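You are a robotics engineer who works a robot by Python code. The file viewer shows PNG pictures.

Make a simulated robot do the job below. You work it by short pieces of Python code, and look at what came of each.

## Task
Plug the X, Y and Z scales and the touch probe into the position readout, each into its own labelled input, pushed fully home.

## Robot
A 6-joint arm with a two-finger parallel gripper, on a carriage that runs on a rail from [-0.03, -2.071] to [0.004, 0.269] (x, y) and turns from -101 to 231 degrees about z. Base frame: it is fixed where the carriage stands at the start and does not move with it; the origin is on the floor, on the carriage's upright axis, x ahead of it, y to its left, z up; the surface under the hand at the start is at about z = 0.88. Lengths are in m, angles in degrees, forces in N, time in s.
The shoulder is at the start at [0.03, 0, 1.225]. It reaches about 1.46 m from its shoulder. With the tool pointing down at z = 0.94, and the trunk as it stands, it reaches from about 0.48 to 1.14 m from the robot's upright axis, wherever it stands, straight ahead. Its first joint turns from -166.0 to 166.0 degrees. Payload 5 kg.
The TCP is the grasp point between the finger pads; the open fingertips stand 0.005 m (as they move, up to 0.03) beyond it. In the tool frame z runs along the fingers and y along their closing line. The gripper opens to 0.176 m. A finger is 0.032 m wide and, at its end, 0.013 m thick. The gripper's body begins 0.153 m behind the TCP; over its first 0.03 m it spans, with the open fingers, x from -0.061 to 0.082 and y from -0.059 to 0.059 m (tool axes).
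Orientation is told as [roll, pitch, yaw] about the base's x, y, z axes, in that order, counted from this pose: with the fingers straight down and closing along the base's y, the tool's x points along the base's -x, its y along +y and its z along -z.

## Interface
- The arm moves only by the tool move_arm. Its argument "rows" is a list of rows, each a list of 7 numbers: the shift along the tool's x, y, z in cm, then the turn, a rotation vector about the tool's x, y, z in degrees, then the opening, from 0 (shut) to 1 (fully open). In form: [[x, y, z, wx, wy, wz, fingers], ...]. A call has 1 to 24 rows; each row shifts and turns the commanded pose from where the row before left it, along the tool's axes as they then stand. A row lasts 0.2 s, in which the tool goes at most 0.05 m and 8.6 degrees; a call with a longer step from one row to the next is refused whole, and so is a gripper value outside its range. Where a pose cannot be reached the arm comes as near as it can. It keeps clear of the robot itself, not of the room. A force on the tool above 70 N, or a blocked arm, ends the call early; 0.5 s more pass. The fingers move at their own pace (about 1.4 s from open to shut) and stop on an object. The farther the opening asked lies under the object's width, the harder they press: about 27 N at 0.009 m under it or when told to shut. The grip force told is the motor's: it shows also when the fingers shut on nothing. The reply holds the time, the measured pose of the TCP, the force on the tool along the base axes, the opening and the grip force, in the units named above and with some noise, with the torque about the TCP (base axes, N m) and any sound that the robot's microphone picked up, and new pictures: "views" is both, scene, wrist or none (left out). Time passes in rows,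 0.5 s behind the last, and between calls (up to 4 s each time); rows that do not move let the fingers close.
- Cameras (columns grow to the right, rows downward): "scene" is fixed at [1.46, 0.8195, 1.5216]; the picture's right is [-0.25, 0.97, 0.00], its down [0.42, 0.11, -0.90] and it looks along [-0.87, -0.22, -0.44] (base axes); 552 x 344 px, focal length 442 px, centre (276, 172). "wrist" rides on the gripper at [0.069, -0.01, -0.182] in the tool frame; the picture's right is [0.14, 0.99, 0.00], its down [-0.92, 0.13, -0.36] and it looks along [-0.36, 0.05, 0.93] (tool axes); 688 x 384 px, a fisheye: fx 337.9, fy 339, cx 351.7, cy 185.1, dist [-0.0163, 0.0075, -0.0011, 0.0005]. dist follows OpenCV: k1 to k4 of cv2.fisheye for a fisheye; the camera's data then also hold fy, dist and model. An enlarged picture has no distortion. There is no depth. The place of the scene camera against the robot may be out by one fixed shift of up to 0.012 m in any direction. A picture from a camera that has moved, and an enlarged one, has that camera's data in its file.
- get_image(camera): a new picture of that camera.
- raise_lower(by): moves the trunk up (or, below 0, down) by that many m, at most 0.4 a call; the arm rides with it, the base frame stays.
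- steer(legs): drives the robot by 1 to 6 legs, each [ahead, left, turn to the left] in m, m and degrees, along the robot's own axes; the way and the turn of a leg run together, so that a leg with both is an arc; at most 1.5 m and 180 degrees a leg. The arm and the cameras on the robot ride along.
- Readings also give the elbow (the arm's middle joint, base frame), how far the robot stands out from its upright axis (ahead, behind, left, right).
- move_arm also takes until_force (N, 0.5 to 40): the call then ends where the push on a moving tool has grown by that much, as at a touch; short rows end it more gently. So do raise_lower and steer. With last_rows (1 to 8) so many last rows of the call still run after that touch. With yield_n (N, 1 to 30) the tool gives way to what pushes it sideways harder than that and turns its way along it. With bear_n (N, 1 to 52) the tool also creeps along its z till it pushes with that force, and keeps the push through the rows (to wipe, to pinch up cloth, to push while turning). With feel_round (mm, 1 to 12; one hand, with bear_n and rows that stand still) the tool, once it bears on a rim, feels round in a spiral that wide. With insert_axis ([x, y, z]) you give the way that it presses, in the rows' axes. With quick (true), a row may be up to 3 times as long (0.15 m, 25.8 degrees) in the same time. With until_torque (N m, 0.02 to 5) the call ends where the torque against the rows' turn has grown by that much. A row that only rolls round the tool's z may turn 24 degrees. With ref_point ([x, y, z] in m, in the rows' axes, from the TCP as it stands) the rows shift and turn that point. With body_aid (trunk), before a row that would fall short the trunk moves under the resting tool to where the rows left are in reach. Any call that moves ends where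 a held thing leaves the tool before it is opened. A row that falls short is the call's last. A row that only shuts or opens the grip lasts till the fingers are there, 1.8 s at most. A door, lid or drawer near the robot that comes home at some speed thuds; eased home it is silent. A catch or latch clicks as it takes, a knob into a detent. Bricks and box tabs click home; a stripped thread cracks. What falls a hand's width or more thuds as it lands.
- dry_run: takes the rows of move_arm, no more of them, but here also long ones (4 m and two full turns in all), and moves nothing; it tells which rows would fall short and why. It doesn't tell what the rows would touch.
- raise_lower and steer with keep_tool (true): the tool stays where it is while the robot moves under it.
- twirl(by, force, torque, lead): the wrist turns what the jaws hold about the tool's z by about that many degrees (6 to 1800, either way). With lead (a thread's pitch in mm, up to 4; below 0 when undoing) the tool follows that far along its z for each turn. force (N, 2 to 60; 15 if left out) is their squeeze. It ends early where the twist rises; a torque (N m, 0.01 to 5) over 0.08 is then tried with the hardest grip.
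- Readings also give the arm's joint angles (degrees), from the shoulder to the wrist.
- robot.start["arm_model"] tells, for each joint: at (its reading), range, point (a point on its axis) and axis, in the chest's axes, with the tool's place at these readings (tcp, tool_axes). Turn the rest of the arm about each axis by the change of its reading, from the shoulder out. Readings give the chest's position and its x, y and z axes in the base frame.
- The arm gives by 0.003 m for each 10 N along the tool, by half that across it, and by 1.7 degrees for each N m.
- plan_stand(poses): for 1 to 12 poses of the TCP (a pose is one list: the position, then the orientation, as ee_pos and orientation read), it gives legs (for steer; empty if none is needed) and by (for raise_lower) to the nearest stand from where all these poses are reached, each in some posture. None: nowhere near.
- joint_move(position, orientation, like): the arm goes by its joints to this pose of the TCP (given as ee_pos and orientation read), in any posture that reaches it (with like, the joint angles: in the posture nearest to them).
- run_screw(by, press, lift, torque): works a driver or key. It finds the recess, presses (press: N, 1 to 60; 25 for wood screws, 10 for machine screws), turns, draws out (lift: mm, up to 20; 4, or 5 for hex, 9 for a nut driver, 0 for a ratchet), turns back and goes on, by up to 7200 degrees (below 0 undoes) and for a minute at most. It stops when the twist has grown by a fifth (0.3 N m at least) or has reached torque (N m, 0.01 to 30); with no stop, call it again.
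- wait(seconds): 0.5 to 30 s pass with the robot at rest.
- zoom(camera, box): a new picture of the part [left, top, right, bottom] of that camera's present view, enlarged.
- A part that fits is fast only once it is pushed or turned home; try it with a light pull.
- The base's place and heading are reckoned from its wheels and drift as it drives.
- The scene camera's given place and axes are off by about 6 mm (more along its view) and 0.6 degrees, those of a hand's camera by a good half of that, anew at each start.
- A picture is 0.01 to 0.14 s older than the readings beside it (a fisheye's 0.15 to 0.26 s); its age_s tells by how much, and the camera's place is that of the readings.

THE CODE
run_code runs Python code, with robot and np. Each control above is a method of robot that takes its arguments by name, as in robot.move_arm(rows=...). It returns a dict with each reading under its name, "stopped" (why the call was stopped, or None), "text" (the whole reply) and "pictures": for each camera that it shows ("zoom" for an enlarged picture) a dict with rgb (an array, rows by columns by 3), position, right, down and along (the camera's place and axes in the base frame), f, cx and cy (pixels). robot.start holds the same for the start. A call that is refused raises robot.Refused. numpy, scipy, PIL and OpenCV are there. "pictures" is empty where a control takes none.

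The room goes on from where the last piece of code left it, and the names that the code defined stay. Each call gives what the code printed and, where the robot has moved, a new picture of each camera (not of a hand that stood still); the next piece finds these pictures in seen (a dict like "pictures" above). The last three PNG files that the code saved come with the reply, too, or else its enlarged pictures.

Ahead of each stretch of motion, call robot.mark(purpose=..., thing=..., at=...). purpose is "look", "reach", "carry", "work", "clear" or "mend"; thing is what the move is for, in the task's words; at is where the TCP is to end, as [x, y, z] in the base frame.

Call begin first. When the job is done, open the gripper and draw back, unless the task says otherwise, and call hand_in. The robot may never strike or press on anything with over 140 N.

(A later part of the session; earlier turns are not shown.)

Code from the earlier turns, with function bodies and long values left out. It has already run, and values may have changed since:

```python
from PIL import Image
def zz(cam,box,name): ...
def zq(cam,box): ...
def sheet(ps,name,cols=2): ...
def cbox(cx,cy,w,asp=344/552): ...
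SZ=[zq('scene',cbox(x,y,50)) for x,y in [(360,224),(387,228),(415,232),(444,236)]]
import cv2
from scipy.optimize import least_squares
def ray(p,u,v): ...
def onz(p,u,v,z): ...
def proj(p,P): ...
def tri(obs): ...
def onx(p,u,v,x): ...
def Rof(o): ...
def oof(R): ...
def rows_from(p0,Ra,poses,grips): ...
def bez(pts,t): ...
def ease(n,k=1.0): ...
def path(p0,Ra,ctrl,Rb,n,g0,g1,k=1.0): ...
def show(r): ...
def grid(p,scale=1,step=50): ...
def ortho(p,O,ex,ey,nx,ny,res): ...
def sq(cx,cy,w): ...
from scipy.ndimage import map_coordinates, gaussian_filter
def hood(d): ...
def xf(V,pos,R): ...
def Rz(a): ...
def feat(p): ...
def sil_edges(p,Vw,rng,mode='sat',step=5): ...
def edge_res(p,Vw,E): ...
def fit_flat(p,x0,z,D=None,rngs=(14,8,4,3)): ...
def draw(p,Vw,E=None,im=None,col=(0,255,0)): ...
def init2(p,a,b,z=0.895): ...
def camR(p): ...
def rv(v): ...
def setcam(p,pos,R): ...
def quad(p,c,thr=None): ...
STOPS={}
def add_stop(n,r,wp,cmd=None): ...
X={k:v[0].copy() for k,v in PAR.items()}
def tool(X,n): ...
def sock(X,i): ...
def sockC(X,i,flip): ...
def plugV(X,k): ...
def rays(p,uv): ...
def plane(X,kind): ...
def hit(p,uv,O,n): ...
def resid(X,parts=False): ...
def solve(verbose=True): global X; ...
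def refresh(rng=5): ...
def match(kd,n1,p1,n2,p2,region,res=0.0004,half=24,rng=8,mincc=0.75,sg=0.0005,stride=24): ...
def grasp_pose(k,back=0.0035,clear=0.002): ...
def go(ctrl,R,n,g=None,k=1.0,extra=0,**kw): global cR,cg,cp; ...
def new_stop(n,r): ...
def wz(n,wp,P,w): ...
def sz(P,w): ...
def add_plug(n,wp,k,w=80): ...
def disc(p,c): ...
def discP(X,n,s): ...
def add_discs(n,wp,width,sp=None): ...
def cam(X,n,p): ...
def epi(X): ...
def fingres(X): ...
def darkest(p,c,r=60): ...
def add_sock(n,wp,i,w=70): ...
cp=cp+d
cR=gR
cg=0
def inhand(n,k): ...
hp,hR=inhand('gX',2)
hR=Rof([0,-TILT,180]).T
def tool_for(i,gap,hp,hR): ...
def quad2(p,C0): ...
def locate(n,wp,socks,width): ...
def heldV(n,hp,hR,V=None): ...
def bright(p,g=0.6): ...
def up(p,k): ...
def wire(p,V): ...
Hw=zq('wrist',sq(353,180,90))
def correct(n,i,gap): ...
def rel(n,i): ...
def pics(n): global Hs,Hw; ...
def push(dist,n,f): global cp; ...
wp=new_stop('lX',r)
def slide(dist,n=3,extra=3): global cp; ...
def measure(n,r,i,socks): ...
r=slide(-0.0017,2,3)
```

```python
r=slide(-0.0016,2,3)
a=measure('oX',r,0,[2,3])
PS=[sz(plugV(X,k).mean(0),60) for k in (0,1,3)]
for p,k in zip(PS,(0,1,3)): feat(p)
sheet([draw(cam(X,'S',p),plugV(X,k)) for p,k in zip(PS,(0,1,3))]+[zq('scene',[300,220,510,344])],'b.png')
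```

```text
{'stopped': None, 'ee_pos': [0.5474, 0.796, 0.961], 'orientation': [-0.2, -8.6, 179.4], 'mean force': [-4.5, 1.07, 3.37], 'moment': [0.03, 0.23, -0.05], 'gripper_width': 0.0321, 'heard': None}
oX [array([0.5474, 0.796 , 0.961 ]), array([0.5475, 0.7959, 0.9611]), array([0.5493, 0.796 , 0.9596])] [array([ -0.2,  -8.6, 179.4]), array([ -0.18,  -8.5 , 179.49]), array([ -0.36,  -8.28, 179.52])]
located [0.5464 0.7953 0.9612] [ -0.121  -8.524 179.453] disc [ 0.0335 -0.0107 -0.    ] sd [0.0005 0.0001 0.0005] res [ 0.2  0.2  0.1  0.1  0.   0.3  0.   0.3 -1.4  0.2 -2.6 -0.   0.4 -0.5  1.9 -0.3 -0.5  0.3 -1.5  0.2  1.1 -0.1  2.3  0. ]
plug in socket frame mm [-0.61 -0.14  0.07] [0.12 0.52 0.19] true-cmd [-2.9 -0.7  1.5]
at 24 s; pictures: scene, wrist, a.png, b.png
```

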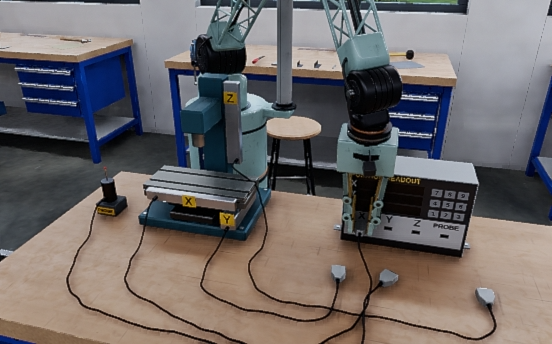

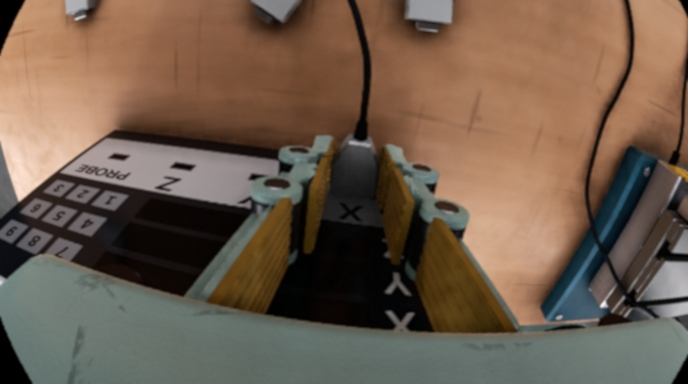

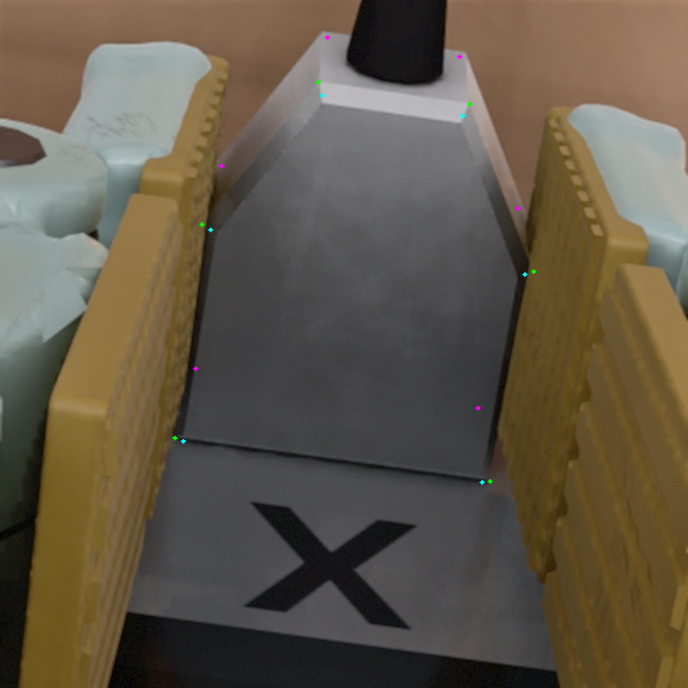

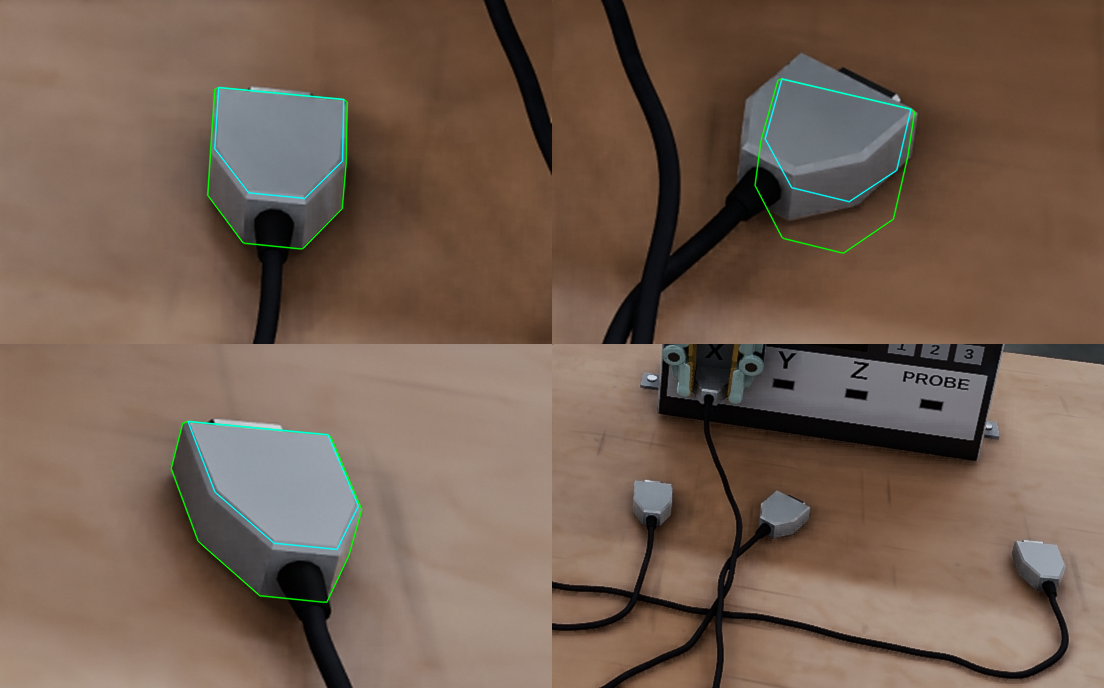

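```python
OPEN=0.048/0.176
def release_and_reach(k,thing_prev,thing,n,mid=None,h=0.025):
    global cp,cR,cg
    robot.mark(purpose='clear',thing=thing_prev,at=list(map(float,cp+[0.005,0,0.035])))
    r=robot.move_arm(rows=[[0,0,0,0,0,0,OPEN]]); cg=OPEN; show(r)
    assert r['gripper_width']>0.042
    gp,gR=grasp_pose(k); pre=gp+[0,0,h]
    robot.mark(purpose='reach',thing=thing,at=list(map(float,gp)))
    ctrl=[cp+[0.005,0,0.05],cp+[0.015,0,0.07]]+(mid or [])+[pre+[0,0,0.07],pre]
    print(robot.dry_run(rows=path(cp,cR,ctrl,gR,n,cg,cg))['text'])
    return go(ctrl,gR,n,extra=2)
r=release_and_reach(0,'X scale plug','Y scale plug',11)
def over_plug(n,r,k):
    wp=new_stop(n,r); z=X['zt'][0]+X['D'][4]/2
    p=wz(n,wp,plugV(X,k).mean(0),80); feat(p)
    xw,Ew,e=fit_flat(cam(X,n,p),X['p%d'%k],z,X['D'],rngs=(30,20,12,8,5)); print('wrist',xw,e)
    q=sz(plugV(X,k).mean(0),60); feat(q)
    xs,Es,e=fit_flat(cam(X,'S',q),X['p%d'%k],z,X['D'],rngs=(8,5,3)); print('scene',xs,e,'was',X['p%d'%k])
    w=r['gripper_width']; X['d'+n]=np.array([X['fg'][2]+(w-0.0554)/2,X['fg'][3],0]); d0=X['d'+n].copy()
    sp=sz((discP(X,n,1)+discP(X,n,-1))/2-[0,0,0.025],92); do=[]
    for s in (1,-1):
        pp=wz(n,wp,discP(X,n,s),80)
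        for nm,qq,sg in ((n,pp,2.0),('S',sp,0.5)): do.append((nm,qq,s,disc(qq,proj(cam(X,nm,qq),discP(X,n,s))[0]),sg))
    def f(v):
        Y=dict(X); Y[n]=v[:6]; Y['d'+n]=v[6:9]; Y['p%d'%k]=v[9:]; V=plugV(Y,k)
        return np.concatenate([v[:3]/0.1,v[3:6]/0.001,(v[6:9]-d0)/[.001,.0005,.0001]]+[(proj(cam(Y,nm,qq),discP(Y,n,s))[0]-uv)/sg for nm,qq,s,uv,sg in do]+[edge_res(cam(Y,n,p),V,Ew)/3,edge_res(cam(Y,'S',q),V,Es)/2])
    s=least_squares(f,np.r_[np.zeros(6),d0,xs],x_scale=[.1]*3+[.001]*8+[1],loss='soft_l1'); X[n]=s.x[:6]; X['d'+n]=s.x[6:9]; X['p%d'%k]=s.x[9:]
    print('fit',s.x,s.fun[9:17].round(1)); print('to grasp',grasp_pose(k)[0]-tool(X,n)[0],'true-cmd',tool(X,n)[0]-cp,oof(tool(X,n)[1]))
    Image.fromarray(draw(cam(X,n,p),plugV(X,k))['rgb']).save('a.png'); Image.fromarray(draw(cam(X,'S',q),plugV(X,k))['rgb']).save('b.png')
over_plug('aY',r,0)
```

```text
{'stopped': None, 'time': 26.1, 'ee_pos': [0.5466, 0.7971, 0.9616], 'orientation': [-0.3, -8.2, 179.4], 'ft_force': [-0.7, 0.0, -0.5], 'moment': [-0.03, 0.01, 0.01], 'gripper_width': 0.0479, 'grasp_force': 0.1, 'joint angles': [-43.8, 43.7, 0.0, 104.0, 9.5, 38.5, -143.8], 'elbow': [0.3831, 0.5957, 1.663]}
every row is in reach
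{'stopped': None, 'time': 28.8, 'ee_pos': [0.6677, 0.7603, 0.9407], 'orientation': [0.0, -7.8, -174.7], 'ft_force': [-0.8, 0.2, -0.4], 'moment': [0.0, 0.01, 0.01], 'gripper_width': 0.0479, 'grasp_force': 0.1, 'joint angles': [-36.7, 49.1, 0.0, 93.4, 5.8, 44.5, -153.3], 'elbow': [0.4509, 0.5718, 1.6169]}
aY [array([0.6677, 0.7603, 0.9407]), array([0.668 , 0.7603, 0.9402]), array([0.6663, 0.7603, 0.9391])] [array([   0. ,   -7.8, -174.7]), array([   0.12,   -7.81, -174.69]), array([   0.  ,   -8.  , -174.61])]
wrist [0.6427 0.7586 5.3237] 0.4037898436984302
scene [0.6423 0.7581 5.2709] 0.1812640110501443 was [0.6421 0.7581 5.387 ]
fit [ 0.1069 -0.0074 -0.0844 -0.0004 -0.0007  0.0003  0.0421 -0.0102  0.      0.6422  0.758   5.2891] [ 0.7  0.2  1.3  0.8  0.5  0.2  1.2 -0.2]
to grasp [-0.0005  0.0006 -0.0262] true-cmd [ 0.0006 -0.0007  0.0012] [  -0.0652   -7.8519 -174.7377]
at 29 s; pictures: scene, wrist, a.png, b.png
```

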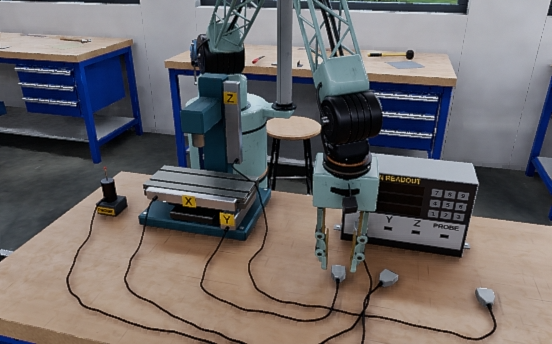

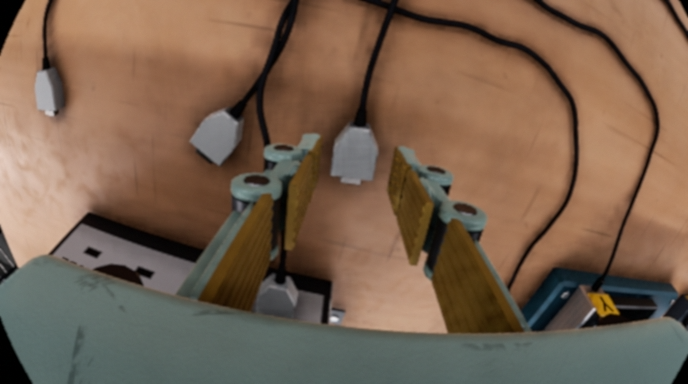

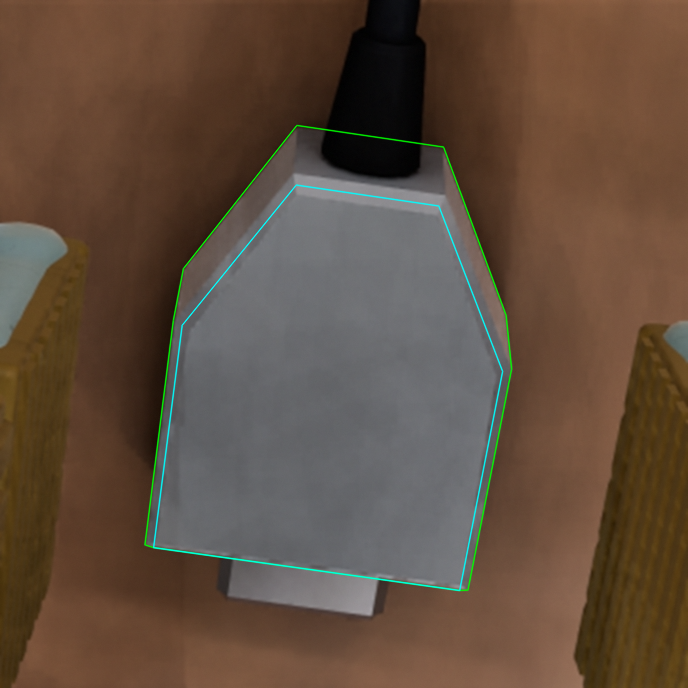

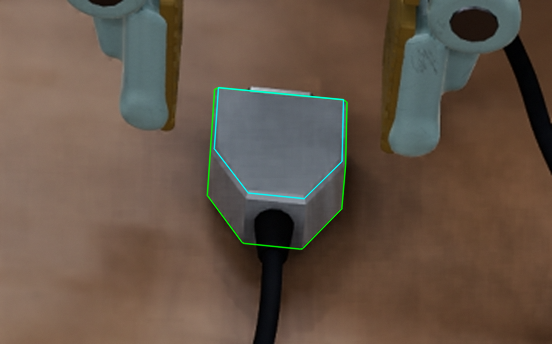

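```python
hpX=hp.copy()
def grip(n,k,thing,n2):
    global cp,cR,cg,hp
    gp,gR=grasp_pose(k); d=gp-tool(X,n)[0]
    robot.mark(purpose='reach',thing=thing,at=list(map(float,cp+d)))
    rows=path(cp,cR,[cp+d*[1,1,0.5],cp+d],gR,4,cg,0.044/0.176)+[[0,0,0,0,0,0,0.044/0.176],[0,0,0,0,0,0,0],[0,0,0,0,0,0,0]]
    r=robot.move_arm(rows=rows); cp=cp+d; cR=gR; cg=0; show(r)
    new_stop(n2,r); X[n2]=X[n].copy(); hp,h=inhand(n2,k); print('in hand',hp,hpX); hp[1]=0
    pics(n2); return r
r=grip('aY',0,'Y scale plug','gY')
```

```text
{'stopped': None, 'time': 30.9, 'ee_pos': [0.6643, 0.7608, 0.9134], 'orientation': [0.0, -7.8, -174.7], 'ft_force': [0.0, 1.0, -0.2], 'moment': [-0.03, -0.01, 0.01], 'gripper_width': 0.0319, 'grasp_force': 26.4, 'joint angles': [-36.8, 50.9, 0.0, 93.7, 6.1, 42.4, -153.5], 'elbow': [0.4633, 0.5807, 1.599]}
gY [array([0.6643, 0.7608, 0.9134]), array([0.6659, 0.7594, 0.9137]), array([0.6658, 0.7609, 0.9128])] [array([   0. ,   -7.8, -174.7]), array([   0.21,   -7.9 , -174.83]), array([   0.  ,   -8.  , -174.71])]
in hand [-0.0182 -0.0003  0.0341] [-0.0207  0.      0.0354]
at 31 s; pictures: scene, wrist, a.png, b.png
```

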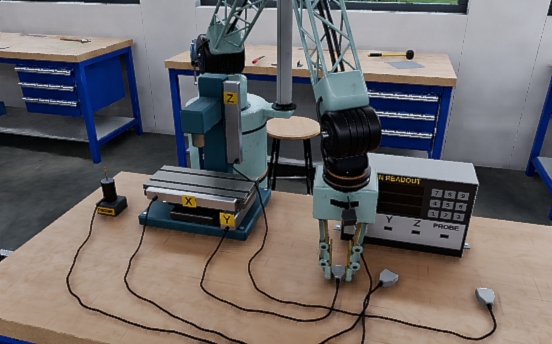

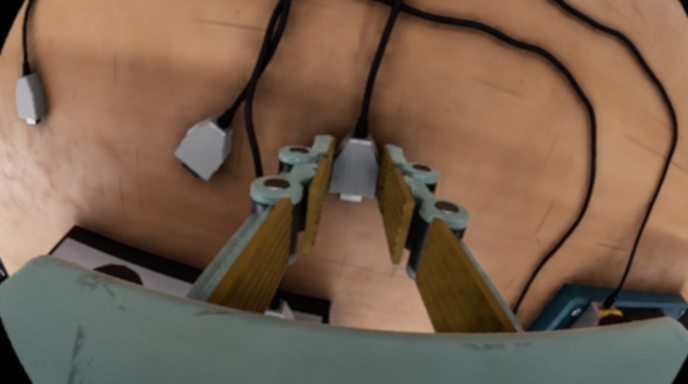

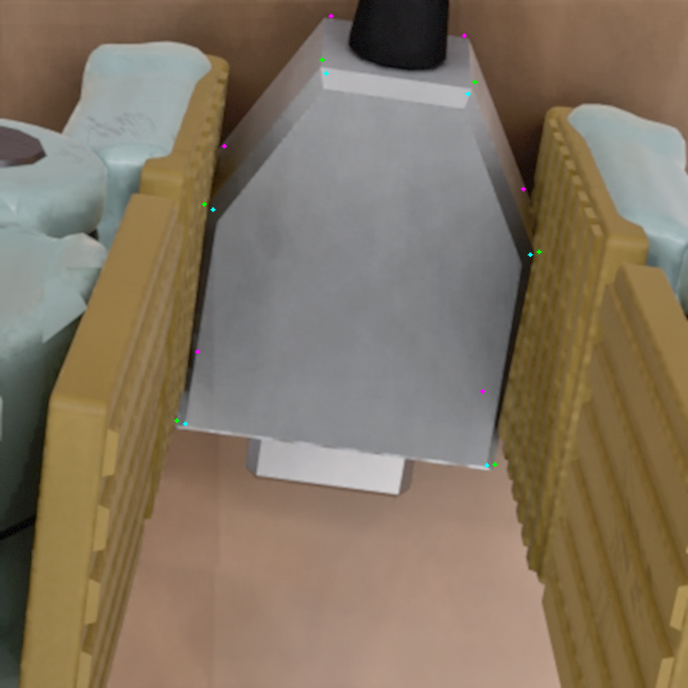

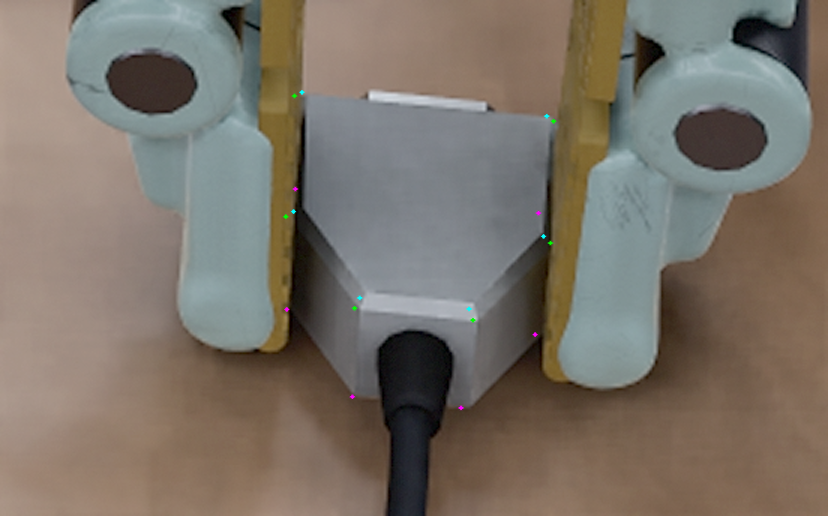

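```python
def line_pts(p,A,B,rng,sign=0):
    a,b=proj(p,np.array([A,B])); e=b-a; n=np.array([e[1],-e[0]])/np.linalg.norm(e); G=feat(p)[1]
    s=np.arange(-rng,rng+.01,.1); prof=0
    for t in np.linspace(0,1,25):
        P=a+t*e+s[:,None]*n; prof=prof+map_coordinates(G,[P[:,1],P[:,0]],order=3)
    g=np.gradient(prof); g=np.abs(g) if sign==0 else g*sign
    return (a+b)/2+n*s[g.argmax()]
def refine_inhand(n):
    global hp
    w=zq('wrist',sq(353,180,100)); s=sz(heldV(n,hp,hR).mean(0),46); feat(w);feat(s); cw,cs=cam(X,n,w),cam(X,'S',s)
    E=np.array([[0.0385,-0.004,0.00755],[0.0385,0.004,0.00755]]); obs=[]
    for c,rng in ((cw,14),(cs,7)):
        W=heldV(n,hp,hR,E); a,b=proj(c,W); e=b-a; nn=np.array([e[1],-e[0]])
        sg=np.sign(nn@(proj(c,heldV(n,hp,hR,E+[0.001,0,-0.001]))[0]-a))
        obs.append((c,line_pts(c,*W,rng,sg)))
    def f(v):
        return [edge_res(c,heldV(n,np.array([v[0],0,v[1]]),hR,E),np.array([[0,1,*uv]]))[0] for c,uv in obs]
    v=least_squares(f,hp[[0,2]],x_scale=.001).x; print('in hand',hp,'->',v); hp=np.array([v[0],0,v[1]])
hp=np.array([-0.019,0,0.0345])
tp,tR=tool_for(1,0.012,hp,hR); tp=tp-[0.001,0,0.001]; print(tp,oof(tR))
robot.mark(purpose='carry',thing='Y scale plug',at=list(map(float,tp)))
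r=go([cp+[0,0,0.09],[0.68,0.865,1.01],tp+[0.08,0,0.0],tp],tR,12,0,extra=3)
wp=new_stop('iY',r); locate('iY',wp,[3],0.0321); refine_inhand('iY'); a=rel('iY',1); pics('iY')
```

```text
[0.5568 0.8592 0.9597] [  0.      -8.     179.2424]
{'stopped': 'stopped in row 6: the held thing left the tool; the commanded pose is now the measured one', 'time': 32.3, 'ee_pos': [0.6637, 0.8097, 0.9872], 'orientation': [0.4, -7.8, -177.0], 'ft_force': [0.4, 1.0, 0.5], 'moment': [-0.11, -0.05, 0.03], 'gripper_width': 0.0002, 'grasp_force': 18.5, 'joint angles': [-39.5, 48.0, 0.0, 88.3, 5.6, 50.4, -147.7], 'elbow': [0.4338, 0.5878, 1.6278]}
iY [array([0.6637, 0.8097, 0.9872]), array([0.6642, 0.8103, 0.9881]), array([0.5568, 0.8592, 0.9597])] [array([   0.4,   -7.8, -177. ]), array([   0.44,   -7.73, -177.  ]), array([  0.  ,  -8.  , 179.24])]
located [0.627  0.819  0.9646] [  -0.0034   -7.8329 -174.3111] disc [ 0.0323 -0.0201 -0.0034] sd [0.0023 0.0004 0.0023] res [  15.3   -2.     0.3  -27.2    0.8    0.3   -0.   114.3    1.6   46.4 -265.5   -0.4 -295.9  -27.8   37.7    0.4]
in hand [-0.019   0.      0.0345] -> [-0.0201  0.035 ]
plug in socket frame mm [ 80.87 -42.07   3.55] [ 0.01 -0.17  6.45] true-cmd [ 70.2 -40.2   4.9]
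at 32 s; pictures: scene, wrist, a.png, b.png
```

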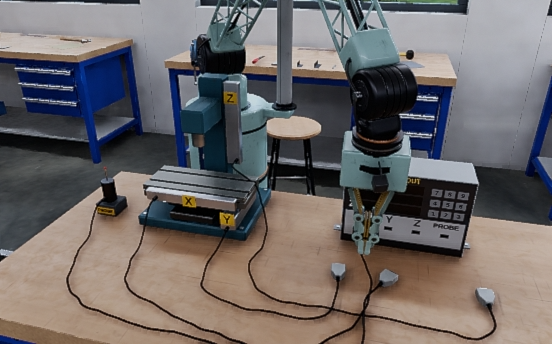

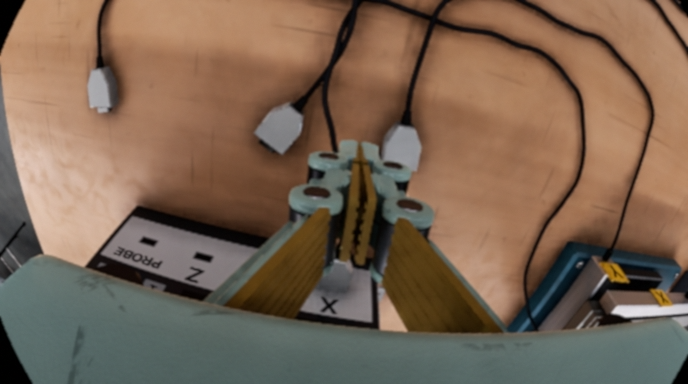

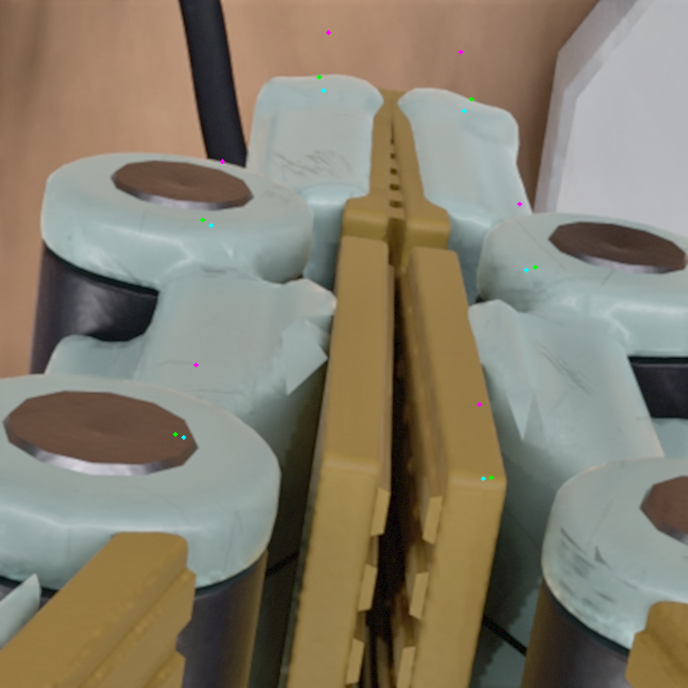

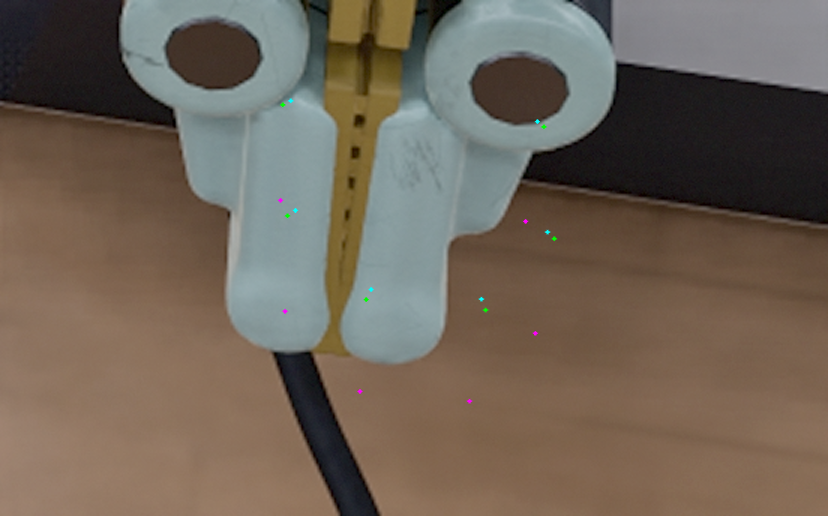

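```python
print(r['text'])
cp=np.array([0.664,0.810,0.9877]); cR=Rof([0.42,-7.77,-177]); cg=0
q=sz(plugV(X,0).mean(0),60); feat(q)
old=X['p0'].copy()
x,E,e=fit_flat(cam(X,'S',q),X['p0']+[-0.005,-0.001,0],X['zt'][0]+X['D'][4]/2,X['D'],rngs=(20,14,8,5,3)); print(x,old,e)
im=draw(cam(X,'S',q),plugV(X,0),col=(255,0,0))['rgb']; X['p0']=x
sheet([{'rgb':im},draw(cam(X,'S',q),plugV(X,0)),zq('scene',[190,200,420,344]),zq('scene',[300,270,380,330])],'a.png')
zz('wrist',[330,0,688,200],'b.png')
```

```text
time: 32.3
ee_pos: [0.6637, 0.8097, 0.9872]
orientation: [0.4, -7.8, -177.0]
ft_force: [0.4, 1.0, 0.5]
moment: [-0.11, -0.05, 0.03]
gripper_width: 0.0002
grasp_force: 18.5
joint angles: [-39.5, 48.0, 0.0, 88.3, 5.6, 50.4, -147.7]
elbow: [0.4338, 0.5878, 1.6278]
joints allow a turn about the tool's z of: [320.0, -20.0]
trunk travel left (down, up): [-0.192, 0.158]
robot x, y, heading: [0.0048, 0.2658, -0.4]
stands out: [0.774, 0.247, 0.623, 2.567]
chest position: [0.0051, 0.2657, 1.2253]
chest axes: [[1.0, -0.0071, 0.0], [0.0071, 1.0, -0.0001], [0.0, 0.0001, 1.0]]
stopped in row 6: the held thing left the tool; the commanded pose is now the measured one
[0.6355 0.7569 5.9619] [0.6422 0.758  5.2891] 0.16625100894808834
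b.png (688, 688, 3) {'position': array([0.7563, 0.8263, 1.1591]), 'right': array([ 0.1886, -0.982 , -0.0127]), 'down': array([-0.8576, -0.171 ,  0.485 ]), 'along': array([-0.4785, -0.0806, -0.8744]), 'f': 310.4, 'cx': 22.2, 'cy': 665.5, 'age_s': 0.216}
at 32 s; pictures: a.png, b.png
```

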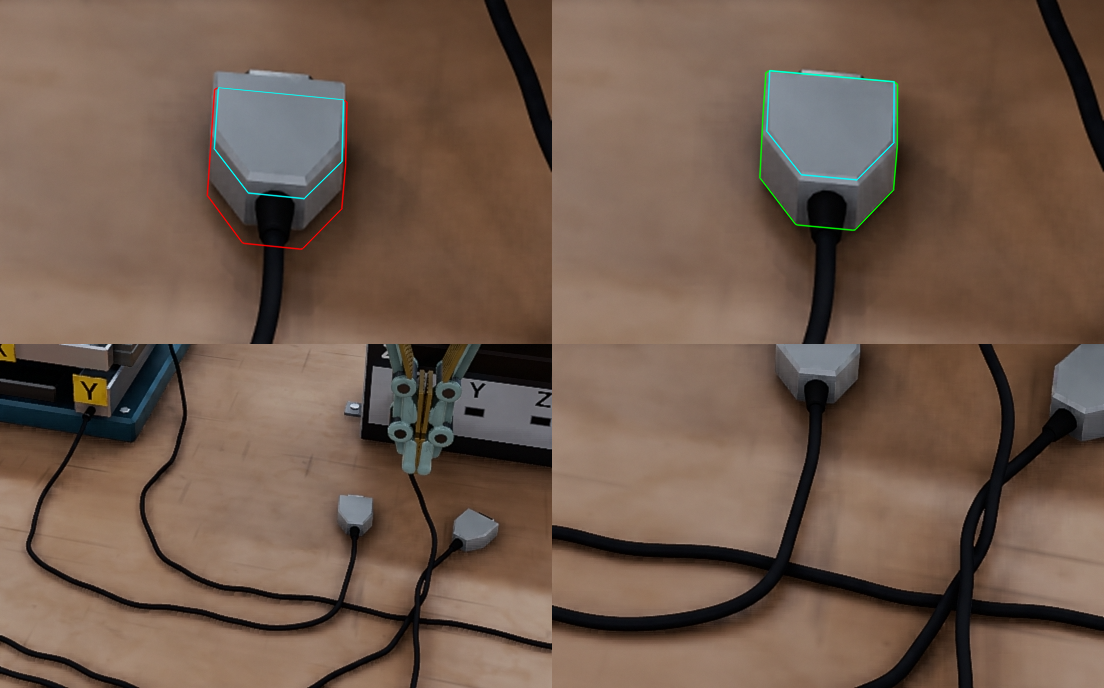

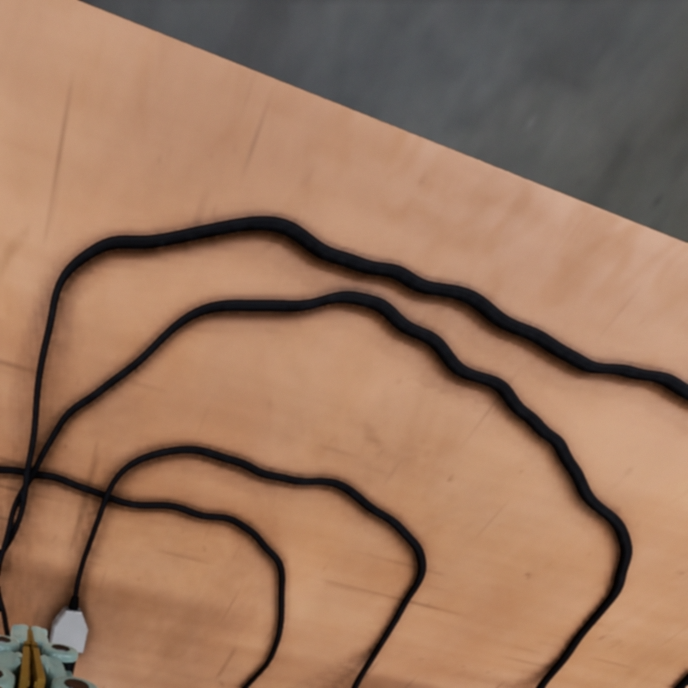

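```python
def go(ctrl,R,n,g=None,k=1.0,extra=0,**kw):
    global cp,cR,cg
    g=cg if g is None else g
    rows=path(cp,cR,ctrl,R,n,cg,g,k)+[[0,0,0,0,0,0,g]]*extra
    r=robot.move_arm(rows=rows,**kw); cp=np.array(ctrl[-1],float); cR=R.copy(); cg=g; show(r)
    if r['stopped']:
        cp=np.array(r['ee_pos']); cR=Rof(r['orientation']); print(r['text']); raise RuntimeError('stopped')
    return r
gp,gR=grasp_pose(0); pre=gp+[0.001,0,0.022]
robot.mark(purpose='mend',thing='Y scale plug',at=list(map(float,gp)))
r=go([pre+[0,0,0.04],pre],gR,6,OPEN,extra=2)
over_plug('bY',r,0)
```

```text
{'stopped': None, 'time': 34.0, 'ee_pos': [0.662, 0.7598, 0.9366], 'orientation': [-0.1, -8.0, -174.1], 'ft_force': [0.2, 0.2, -0.6], 'moment': [-0.01, -0.01, 0.01], 'gripper_width': 0.048, 'grasp_force': 0.0, 'joint angles': [-37.0, 49.2, 0.0, 94.2, 6.0, 43.6, -153.8], 'elbow': [0.4536, 0.5743, 1.6186]}
bY [array([0.662 , 0.7598, 0.9366]), array([0.6629, 0.7595, 0.9347]), array([0.6606, 0.7595, 0.9361])] [array([  -0.1,   -8. , -174.1]), array([  -0.04,   -7.86, -174.07]), array([   0.  ,   -8.  , -174.04])]
wrist [0.6366 0.7572 6.0526] 0.4174917976268332
scene [0.6354 0.757  5.8684] 0.21740389250063077 was [0.6355 0.7569 5.9619]
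fit [-0.0354  0.0465 -0.0054 -0.001  -0.0002  0.0001  0.0422 -0.01   -0.      0.6355  0.7569  6.023 ] [-0.2 -0.5 -0.4 -0.1 -0.  -0.3 -0.1 -0.6]
to grasp [-0.0011  0.0001 -0.0218] true-cmd [ 0.0002 -0.0001 -0.0002] [  -0.015    -8.0035 -174.0801]
at 34 s; pictures: scene, wrist, a.png, b.png
```

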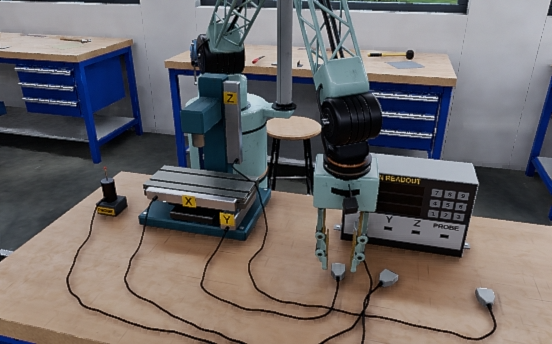

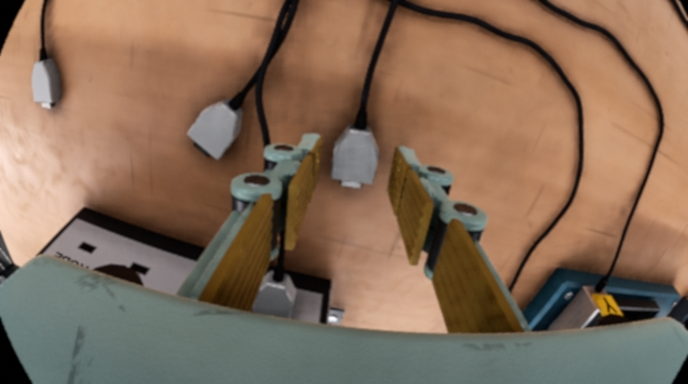

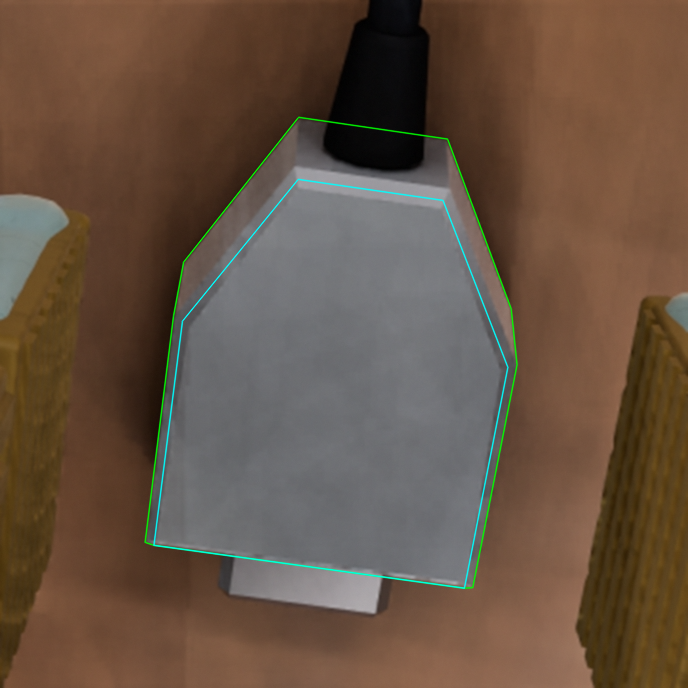

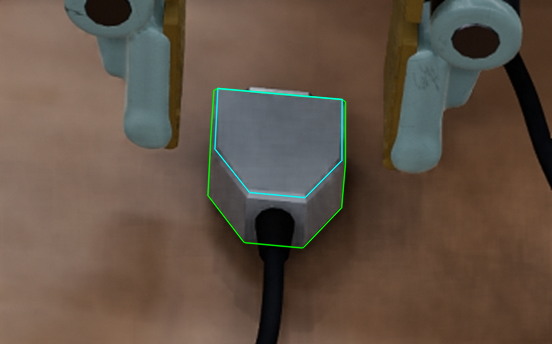

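```python
def grip(n,k,thing,n2,purpose='reach',dx=0.0):
    global cp,cR,cg,hp
    gp,gR=grasp_pose(k,back=0.0035+dx); d=gp-tool(X,n)[0]
    robot.mark(purpose=purpose,thing=thing,at=list(map(float,cp+d)))
    rows=path(cp,cR,[cp+d*[1,1,0.5],cp+d],gR,4,cg,0.044/0.176)+[[0,0,0,0,0,0,0.044/0.176],[0,0,0,0,0,0,0],[0,0,0,0,0,0,0]]
    r=robot.move_arm(rows=rows); cp=cp+d; cR=gR; cg=0; show(r)
    assert not r['stopped'] and 0.030<r['gripper_width']<0.034
    new_stop(n2,r); X[n2]=X[n].copy(); hp,h=inhand(n2,k); print('in hand',hp,hpX); hp[1]=0
    return r
r=grip('bY',0,'Y scale plug','gY','mend',0.0005)
g0=zq('wrist',sq(353,180,100))
robot.mark(purpose='carry',thing='Y scale plug',at=list(map(float,tool_for(1,0.012,hp,hR)[0])))
r=go([cp+[0,0,0.03]],cR,5,0,extra=1)
new_stop('hY',r); X['hY']=X['bY'].copy(); pics('hY'); sheet([bright(g0),bright(Hw)],'a.png')
```

```text
{'stopped': None, 'time': 36.1, 'ee_pos': [0.6618, 0.7599, 0.9127], 'orientation': [-0.1, -8.1, -173.7], 'ft_force': [0.1, -0.6, 0.1], 'moment': [0.0, 0.0, 0.01], 'gripper_width': 0.0321, 'grasp_force': 26.8, 'joint angles': [-37.1, 50.6, 0.0, 94.3, 6.1, 42.1, -154.4], 'elbow': [0.4601, 0.5836, 1.6018]}
gY [array([0.6618, 0.7599, 0.9127]), array([0.6611, 0.7602, 0.9131]), array([0.66  , 0.7596, 0.9142])] [array([  -0.1,   -8.1, -173.7]), array([   0.08,   -7.79, -173.66]), array([   0.  ,   -8.  , -173.98])]
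in hand [-0.02    0.0001  0.0342] [-0.0207  0.      0.0354]
{'stopped': None, 'time': 37.7, 'ee_pos': [0.6623, 0.7584, 0.9442], 'orientation': [0.0, -8.1, -173.7], 'ft_force': [0.3, 0.0, 0.5], 'moment': [0.0, 0.0, 0.01], 'gripper_width': 0.0321, 'grasp_force': 26.1, 'joint angles': [-37.0, 48.6, 0.0, 94.1, 5.8, 44.3, -154.1], 'elbow': [0.4517, 0.5711, 1.6254]}
hY [array([0.6623, 0.7584, 0.9442]), array([0.6623, 0.7591, 0.9437]), array([0.66  , 0.7596, 0.9442])] [array([   0. ,   -8.1, -173.7]), array([   0.06,   -7.89, -173.77]), array([   0.  ,   -8.  , -173.98])]
at 38 s; pictures: scene, wrist, b.png, a.png
```

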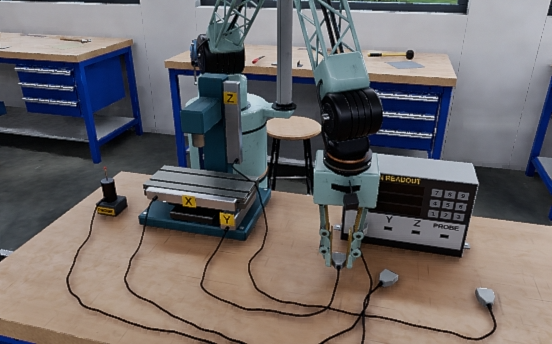

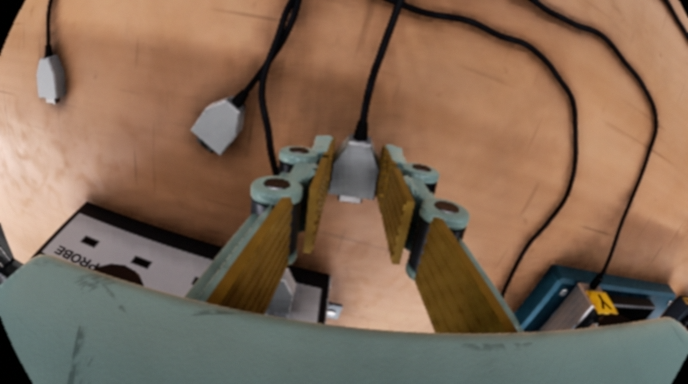

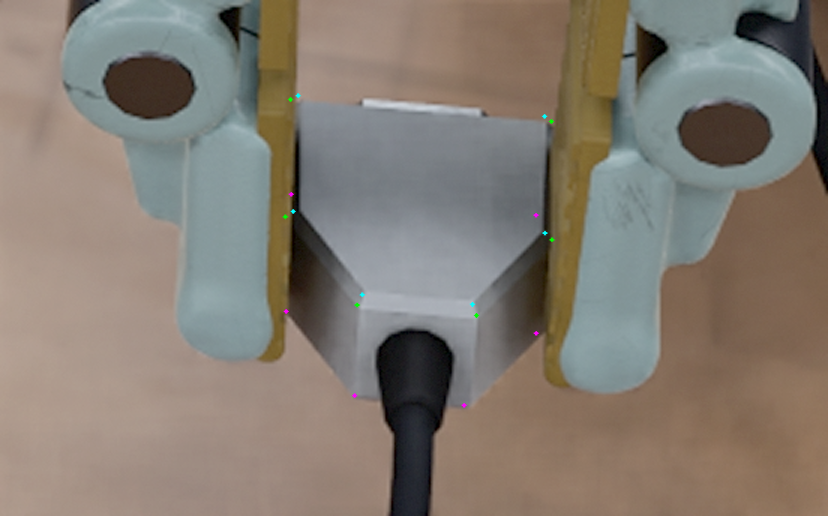

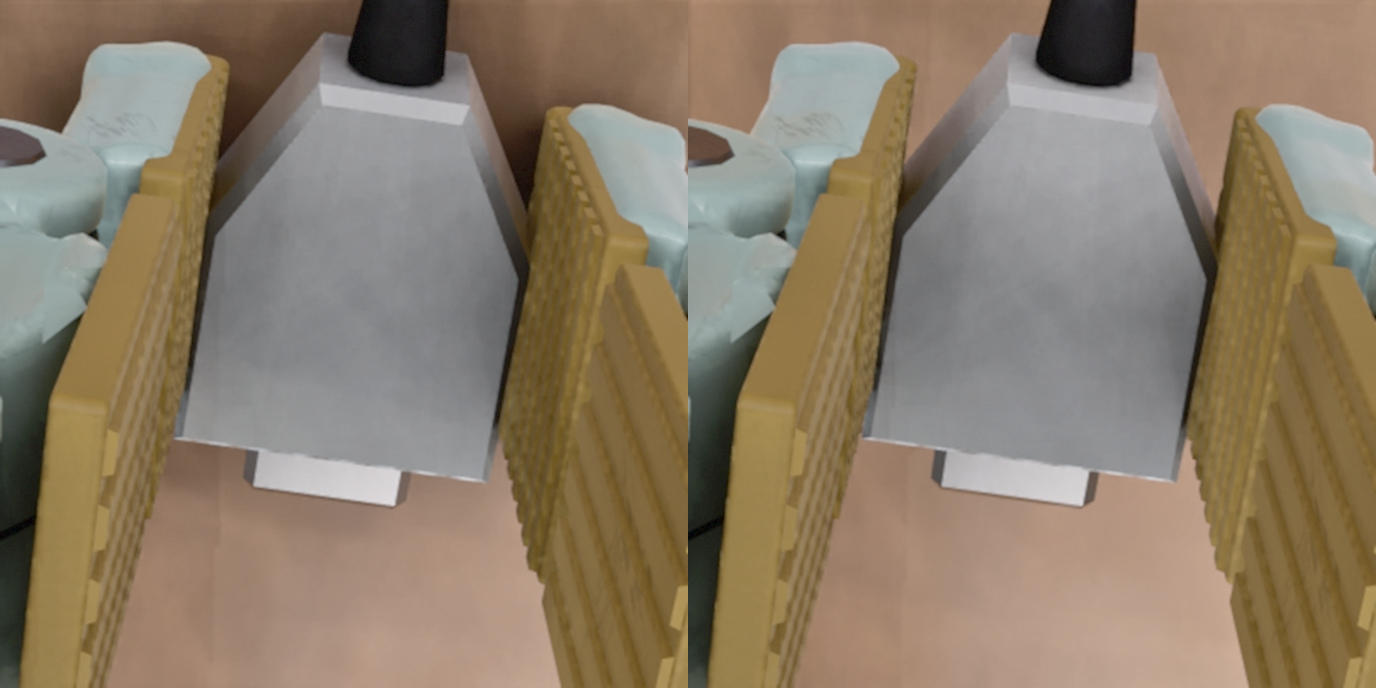

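```python
tp,tR=tool_for(1,0.016,hp,hR); tp=tp-[0,0,0.001]; print(tp,oof(tR))
r=go([cp+[0,0.01,0.055],[0.67,0.865,1.0],tp+[0.07,0,0.0],tp],tR,12,0,extra=3)
wp=new_stop('iY',r); locate('iY',wp,[1,3],0.0321); refine_inhand('iY'); a=rel('iY',1); pics('iY')
```

```text
[0.5627 0.8592 0.9593] [  0.      -8.     179.2424]
{'stopped': None, 'time': 40.7, 'ee_pos': [0.563, 0.8591, 0.9596], 'orientation': [0.1, -8.1, 179.6], 'ft_force': [0.3, -0.6, 0.0], 'moment': [0.0, -0.01, 0.02], 'gripper_width': 0.0321, 'grasp_force': 26.5, 'joint angles': [-46.4, 47.0, 0.0, 95.6, 8.5, 43.4, -140.2], 'elbow': [0.383, 0.6281, 1.6386]}
iY [array([0.563 , 0.8591, 0.9596]), array([0.5626, 0.8586, 0.9587]), array([0.5627, 0.8592, 0.9593])] [array([  0.1,  -8.1, 179.6]), array([  0.1 ,  -8.07, 179.74]), array([  0.  ,  -8.  , 179.24])]
located [0.5614 0.8591 0.9594] [  0.0334  -7.9424 179.6054] disc [ 0.0336 -0.0107 -0.    ] sd [0.0003 0.0001 0.0003] res [ 0.3  0.3  0.2  0.2 -0.2  0.3 -0.3  0.3 -1.  -0.  -1.5  0.1  0.7 -0.2  1.1 -0.1 -0.6  0.5 -2.2  0.3  0.8 -0.5  2.7 -0.2]
in hand [-0.02    0.      0.0342] -> [-0.0206  0.0341]
plug in socket frame mm [14.15 -0.29 -0.64] [-0.03 -0.06  0.37] true-cmd [-1.3 -0.1  0.1]
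at 41 s; pictures: scene, wrist, a.png, b.png
```

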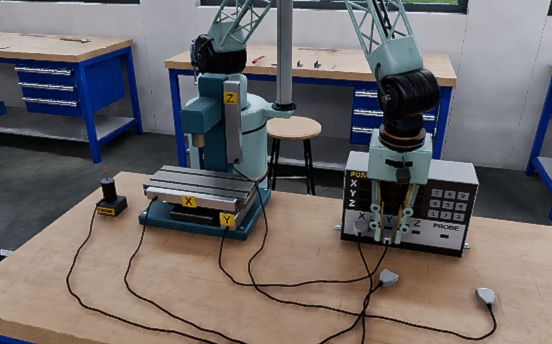

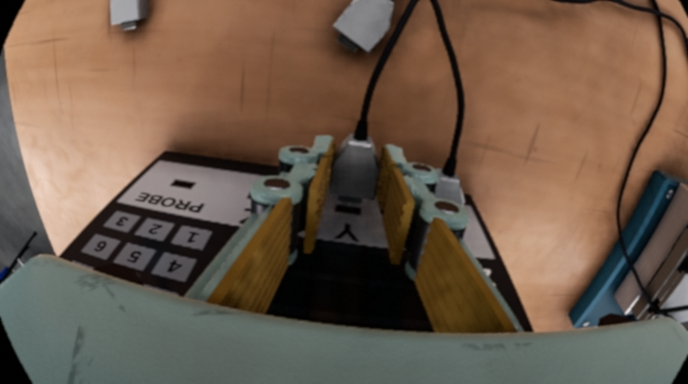

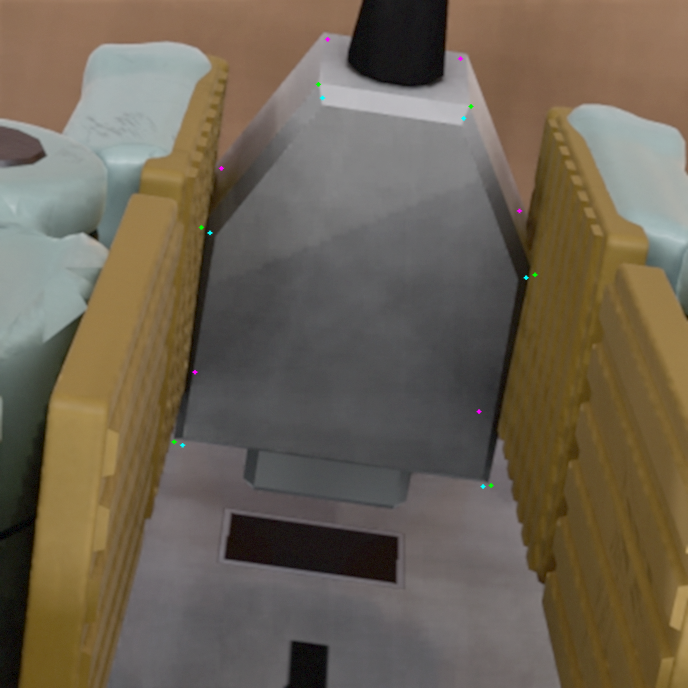

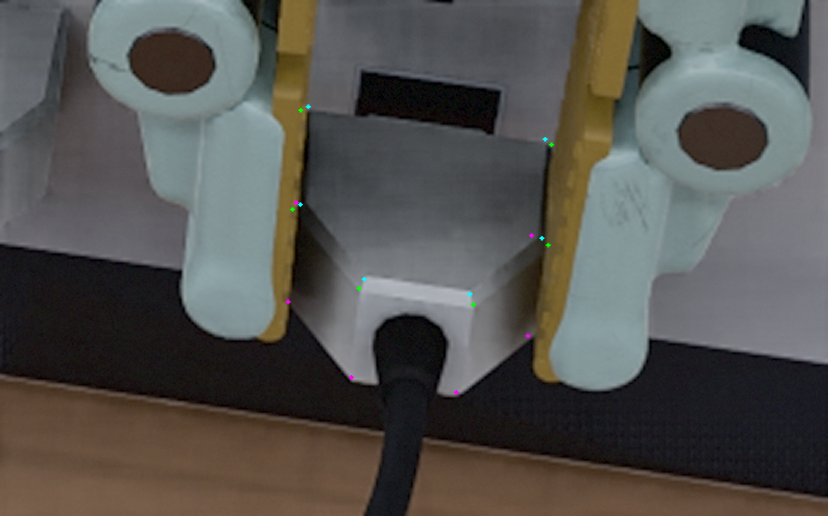

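```python
def label_obs(n,wp,i):
    Rs=Rz(X['ro'][3]); C=sock(X,i)+[0,0,0.021]; p=wz(n,wp,C,80); res=0.0001; ex,ey=Rs[:,1],np.array([0,0,-1.]); h=110; m=70
    A=ortho(cam(X,'S',SZ[i]),C-ex*h*res-ey*h*res,ex,ey,2*h+1,2*h+1,res).astype(np.float32).mean(2)
    c=cam(X,n,p); B=ortho(c,C-(ex+ey)*(h+m)*res,ex,ey,2*(h+m)+1,2*(h+m)+1,res).astype(np.float32).mean(2)
    cc=cv2.matchTemplate(B,A,cv2.TM_CCOEFF_NORMED); j,k=np.unravel_index(cc.argmax(),cc.shape); print('label',i,round(float(cc.max()),2),(k-m)/10,(j-m)/10)
    return p,C,proj(c,C+ex*(k-m)*res+ey*(j-m)*res)[0],cc.max()
LOFF=label_obs('iY',wp,1); LOFF=hit(cam(X,'iY',LOFF[0]),LOFF[2],*plane(X,'p'))[0]-LOFF[1]; print(LOFF)
def locate(n,wp,socks,width,labels=()):
    obs=[]
    for i in socks:
        p=wz(n,wp,sock(X,i),70); C0=proj(cam(X,n,p),sockC(X,i,True)); C=quad2(p,C0)
        C=min((np.roll(C,j,0) for j in range(4)),key=lambda c:np.abs((c-c.mean(0))-(C0-C0.mean(0))).sum()); obs.append((p,i,C))
    lo=[o for o in (label_obs(n,wp,i) for i in labels) if o[3]>0.8]
    X['d'+n]=np.array([0.0335,-0.0107,0]); d0=X['d'+n].copy()
    sp=sz((discP(X,n,1)+discP(X,n,-1))/2-[0,0,0.025],92); do=[]
    for s in (1,-1):
        p=wz(n,wp,discP(X,n,s),80)
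        for nm,q,sg in ((n,p,2.0),('S',sp,0.5)):
            do.append((nm,q,s,disc(q,proj(cam(X,nm,q),discP(X,n,s))[0]),sg))
    def f(v):
        Y=dict(X); Y[n]=v[:6]; Y['d'+n]=v[6:]
        return np.concatenate([v[:3]/0.12,v[3:6]/0.002,(v[6:]-d0)/[.001,.0003,.0001]]+[(proj(cam(Y,nm,q),discP(Y,n,s))[0]-uv)/sg for nm,q,s,uv,sg in do]+[(proj(cam(Y,n,p),sockC(Y,i,True))-C).ravel()/1.5 for p,i,C in obs]+[(proj(cam(Y,n,p),C+LOFF)[0]-uv) for p,C,uv,_ in lo])
    s=least_squares(f,np.r_[np.zeros(6),d0],x_scale=[.1]*3+[.001]*6,loss='soft_l1'); X[n]=s.x[:6]; X['d'+n]=s.x[6:]
    print('located',tool(X,n)[0],oof(tool(X,n)[1]),'sd',np.sqrt(np.diag(np.linalg.inv(s.jac.T@s.jac)))[3:6],'res',s.fun[9:].round(1))
AIM=np.array([0.0075,-0.0001,0.0001])
tp=cp+Rz(X['ro'][3])@(AIM-a)
robot.mark(purpose='carry',thing='Y scale plug',at=list(map(float,tp)))
r=go([tp],cR,3,0,extra=2)
wp=new_stop('jY',r); locate('jY',wp,[3],0.0321,[1]); a=rel('jY',1); pics('jY')
```

```text
label 1 0.98 0.0 -0.4
[0.     0.     0.0004]
{'stopped': None, 'time': 41.8, 'ee_pos': [0.5563, 0.8584, 0.9603], 'orientation': [0.2, -8.0, 179.3], 'ft_force': [-0.3, -0.5, -0.4], 'moment': [0.02, 0.04, -0.02], 'gripper_width': 0.0321, 'grasp_force': 26.4, 'joint angles': [-46.6, 46.7, 0.0, 96.3, 8.6, 43.0, -139.6], 'elbow': [0.3821, 0.6278, 1.639]}
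jY [array([0.5563, 0.8584, 0.9603]), array([0.5565, 0.8598, 0.9611]), array([0.5561, 0.8595, 0.96  ])] [array([  0.2,  -8. , 179.3]), array([  0.01,  -7.94, 179.38]), array([  0.  ,  -8.  , 179.24])]
label 1 0.95 -0.4 0.3
located [0.556  0.8596 0.9608] [  0.0168  -7.9883 179.2938] sd [0.0002 0.0001 0.0003] res [ 0.2  0.1  0.4  0.2  0.1  0.2  0.2 -0.1 -0.8  0.4 -2.6  0.3  0.4 -0.4  2.4 -0.1 -0.2 -0.1]
plug in socket frame mm [8.74 0.25 0.71] [-0.02 -0.01  0.05] true-cmd [-0.1  0.1  0.7]
at 42 s; pictures: scene, wrist, a.png, b.png
```

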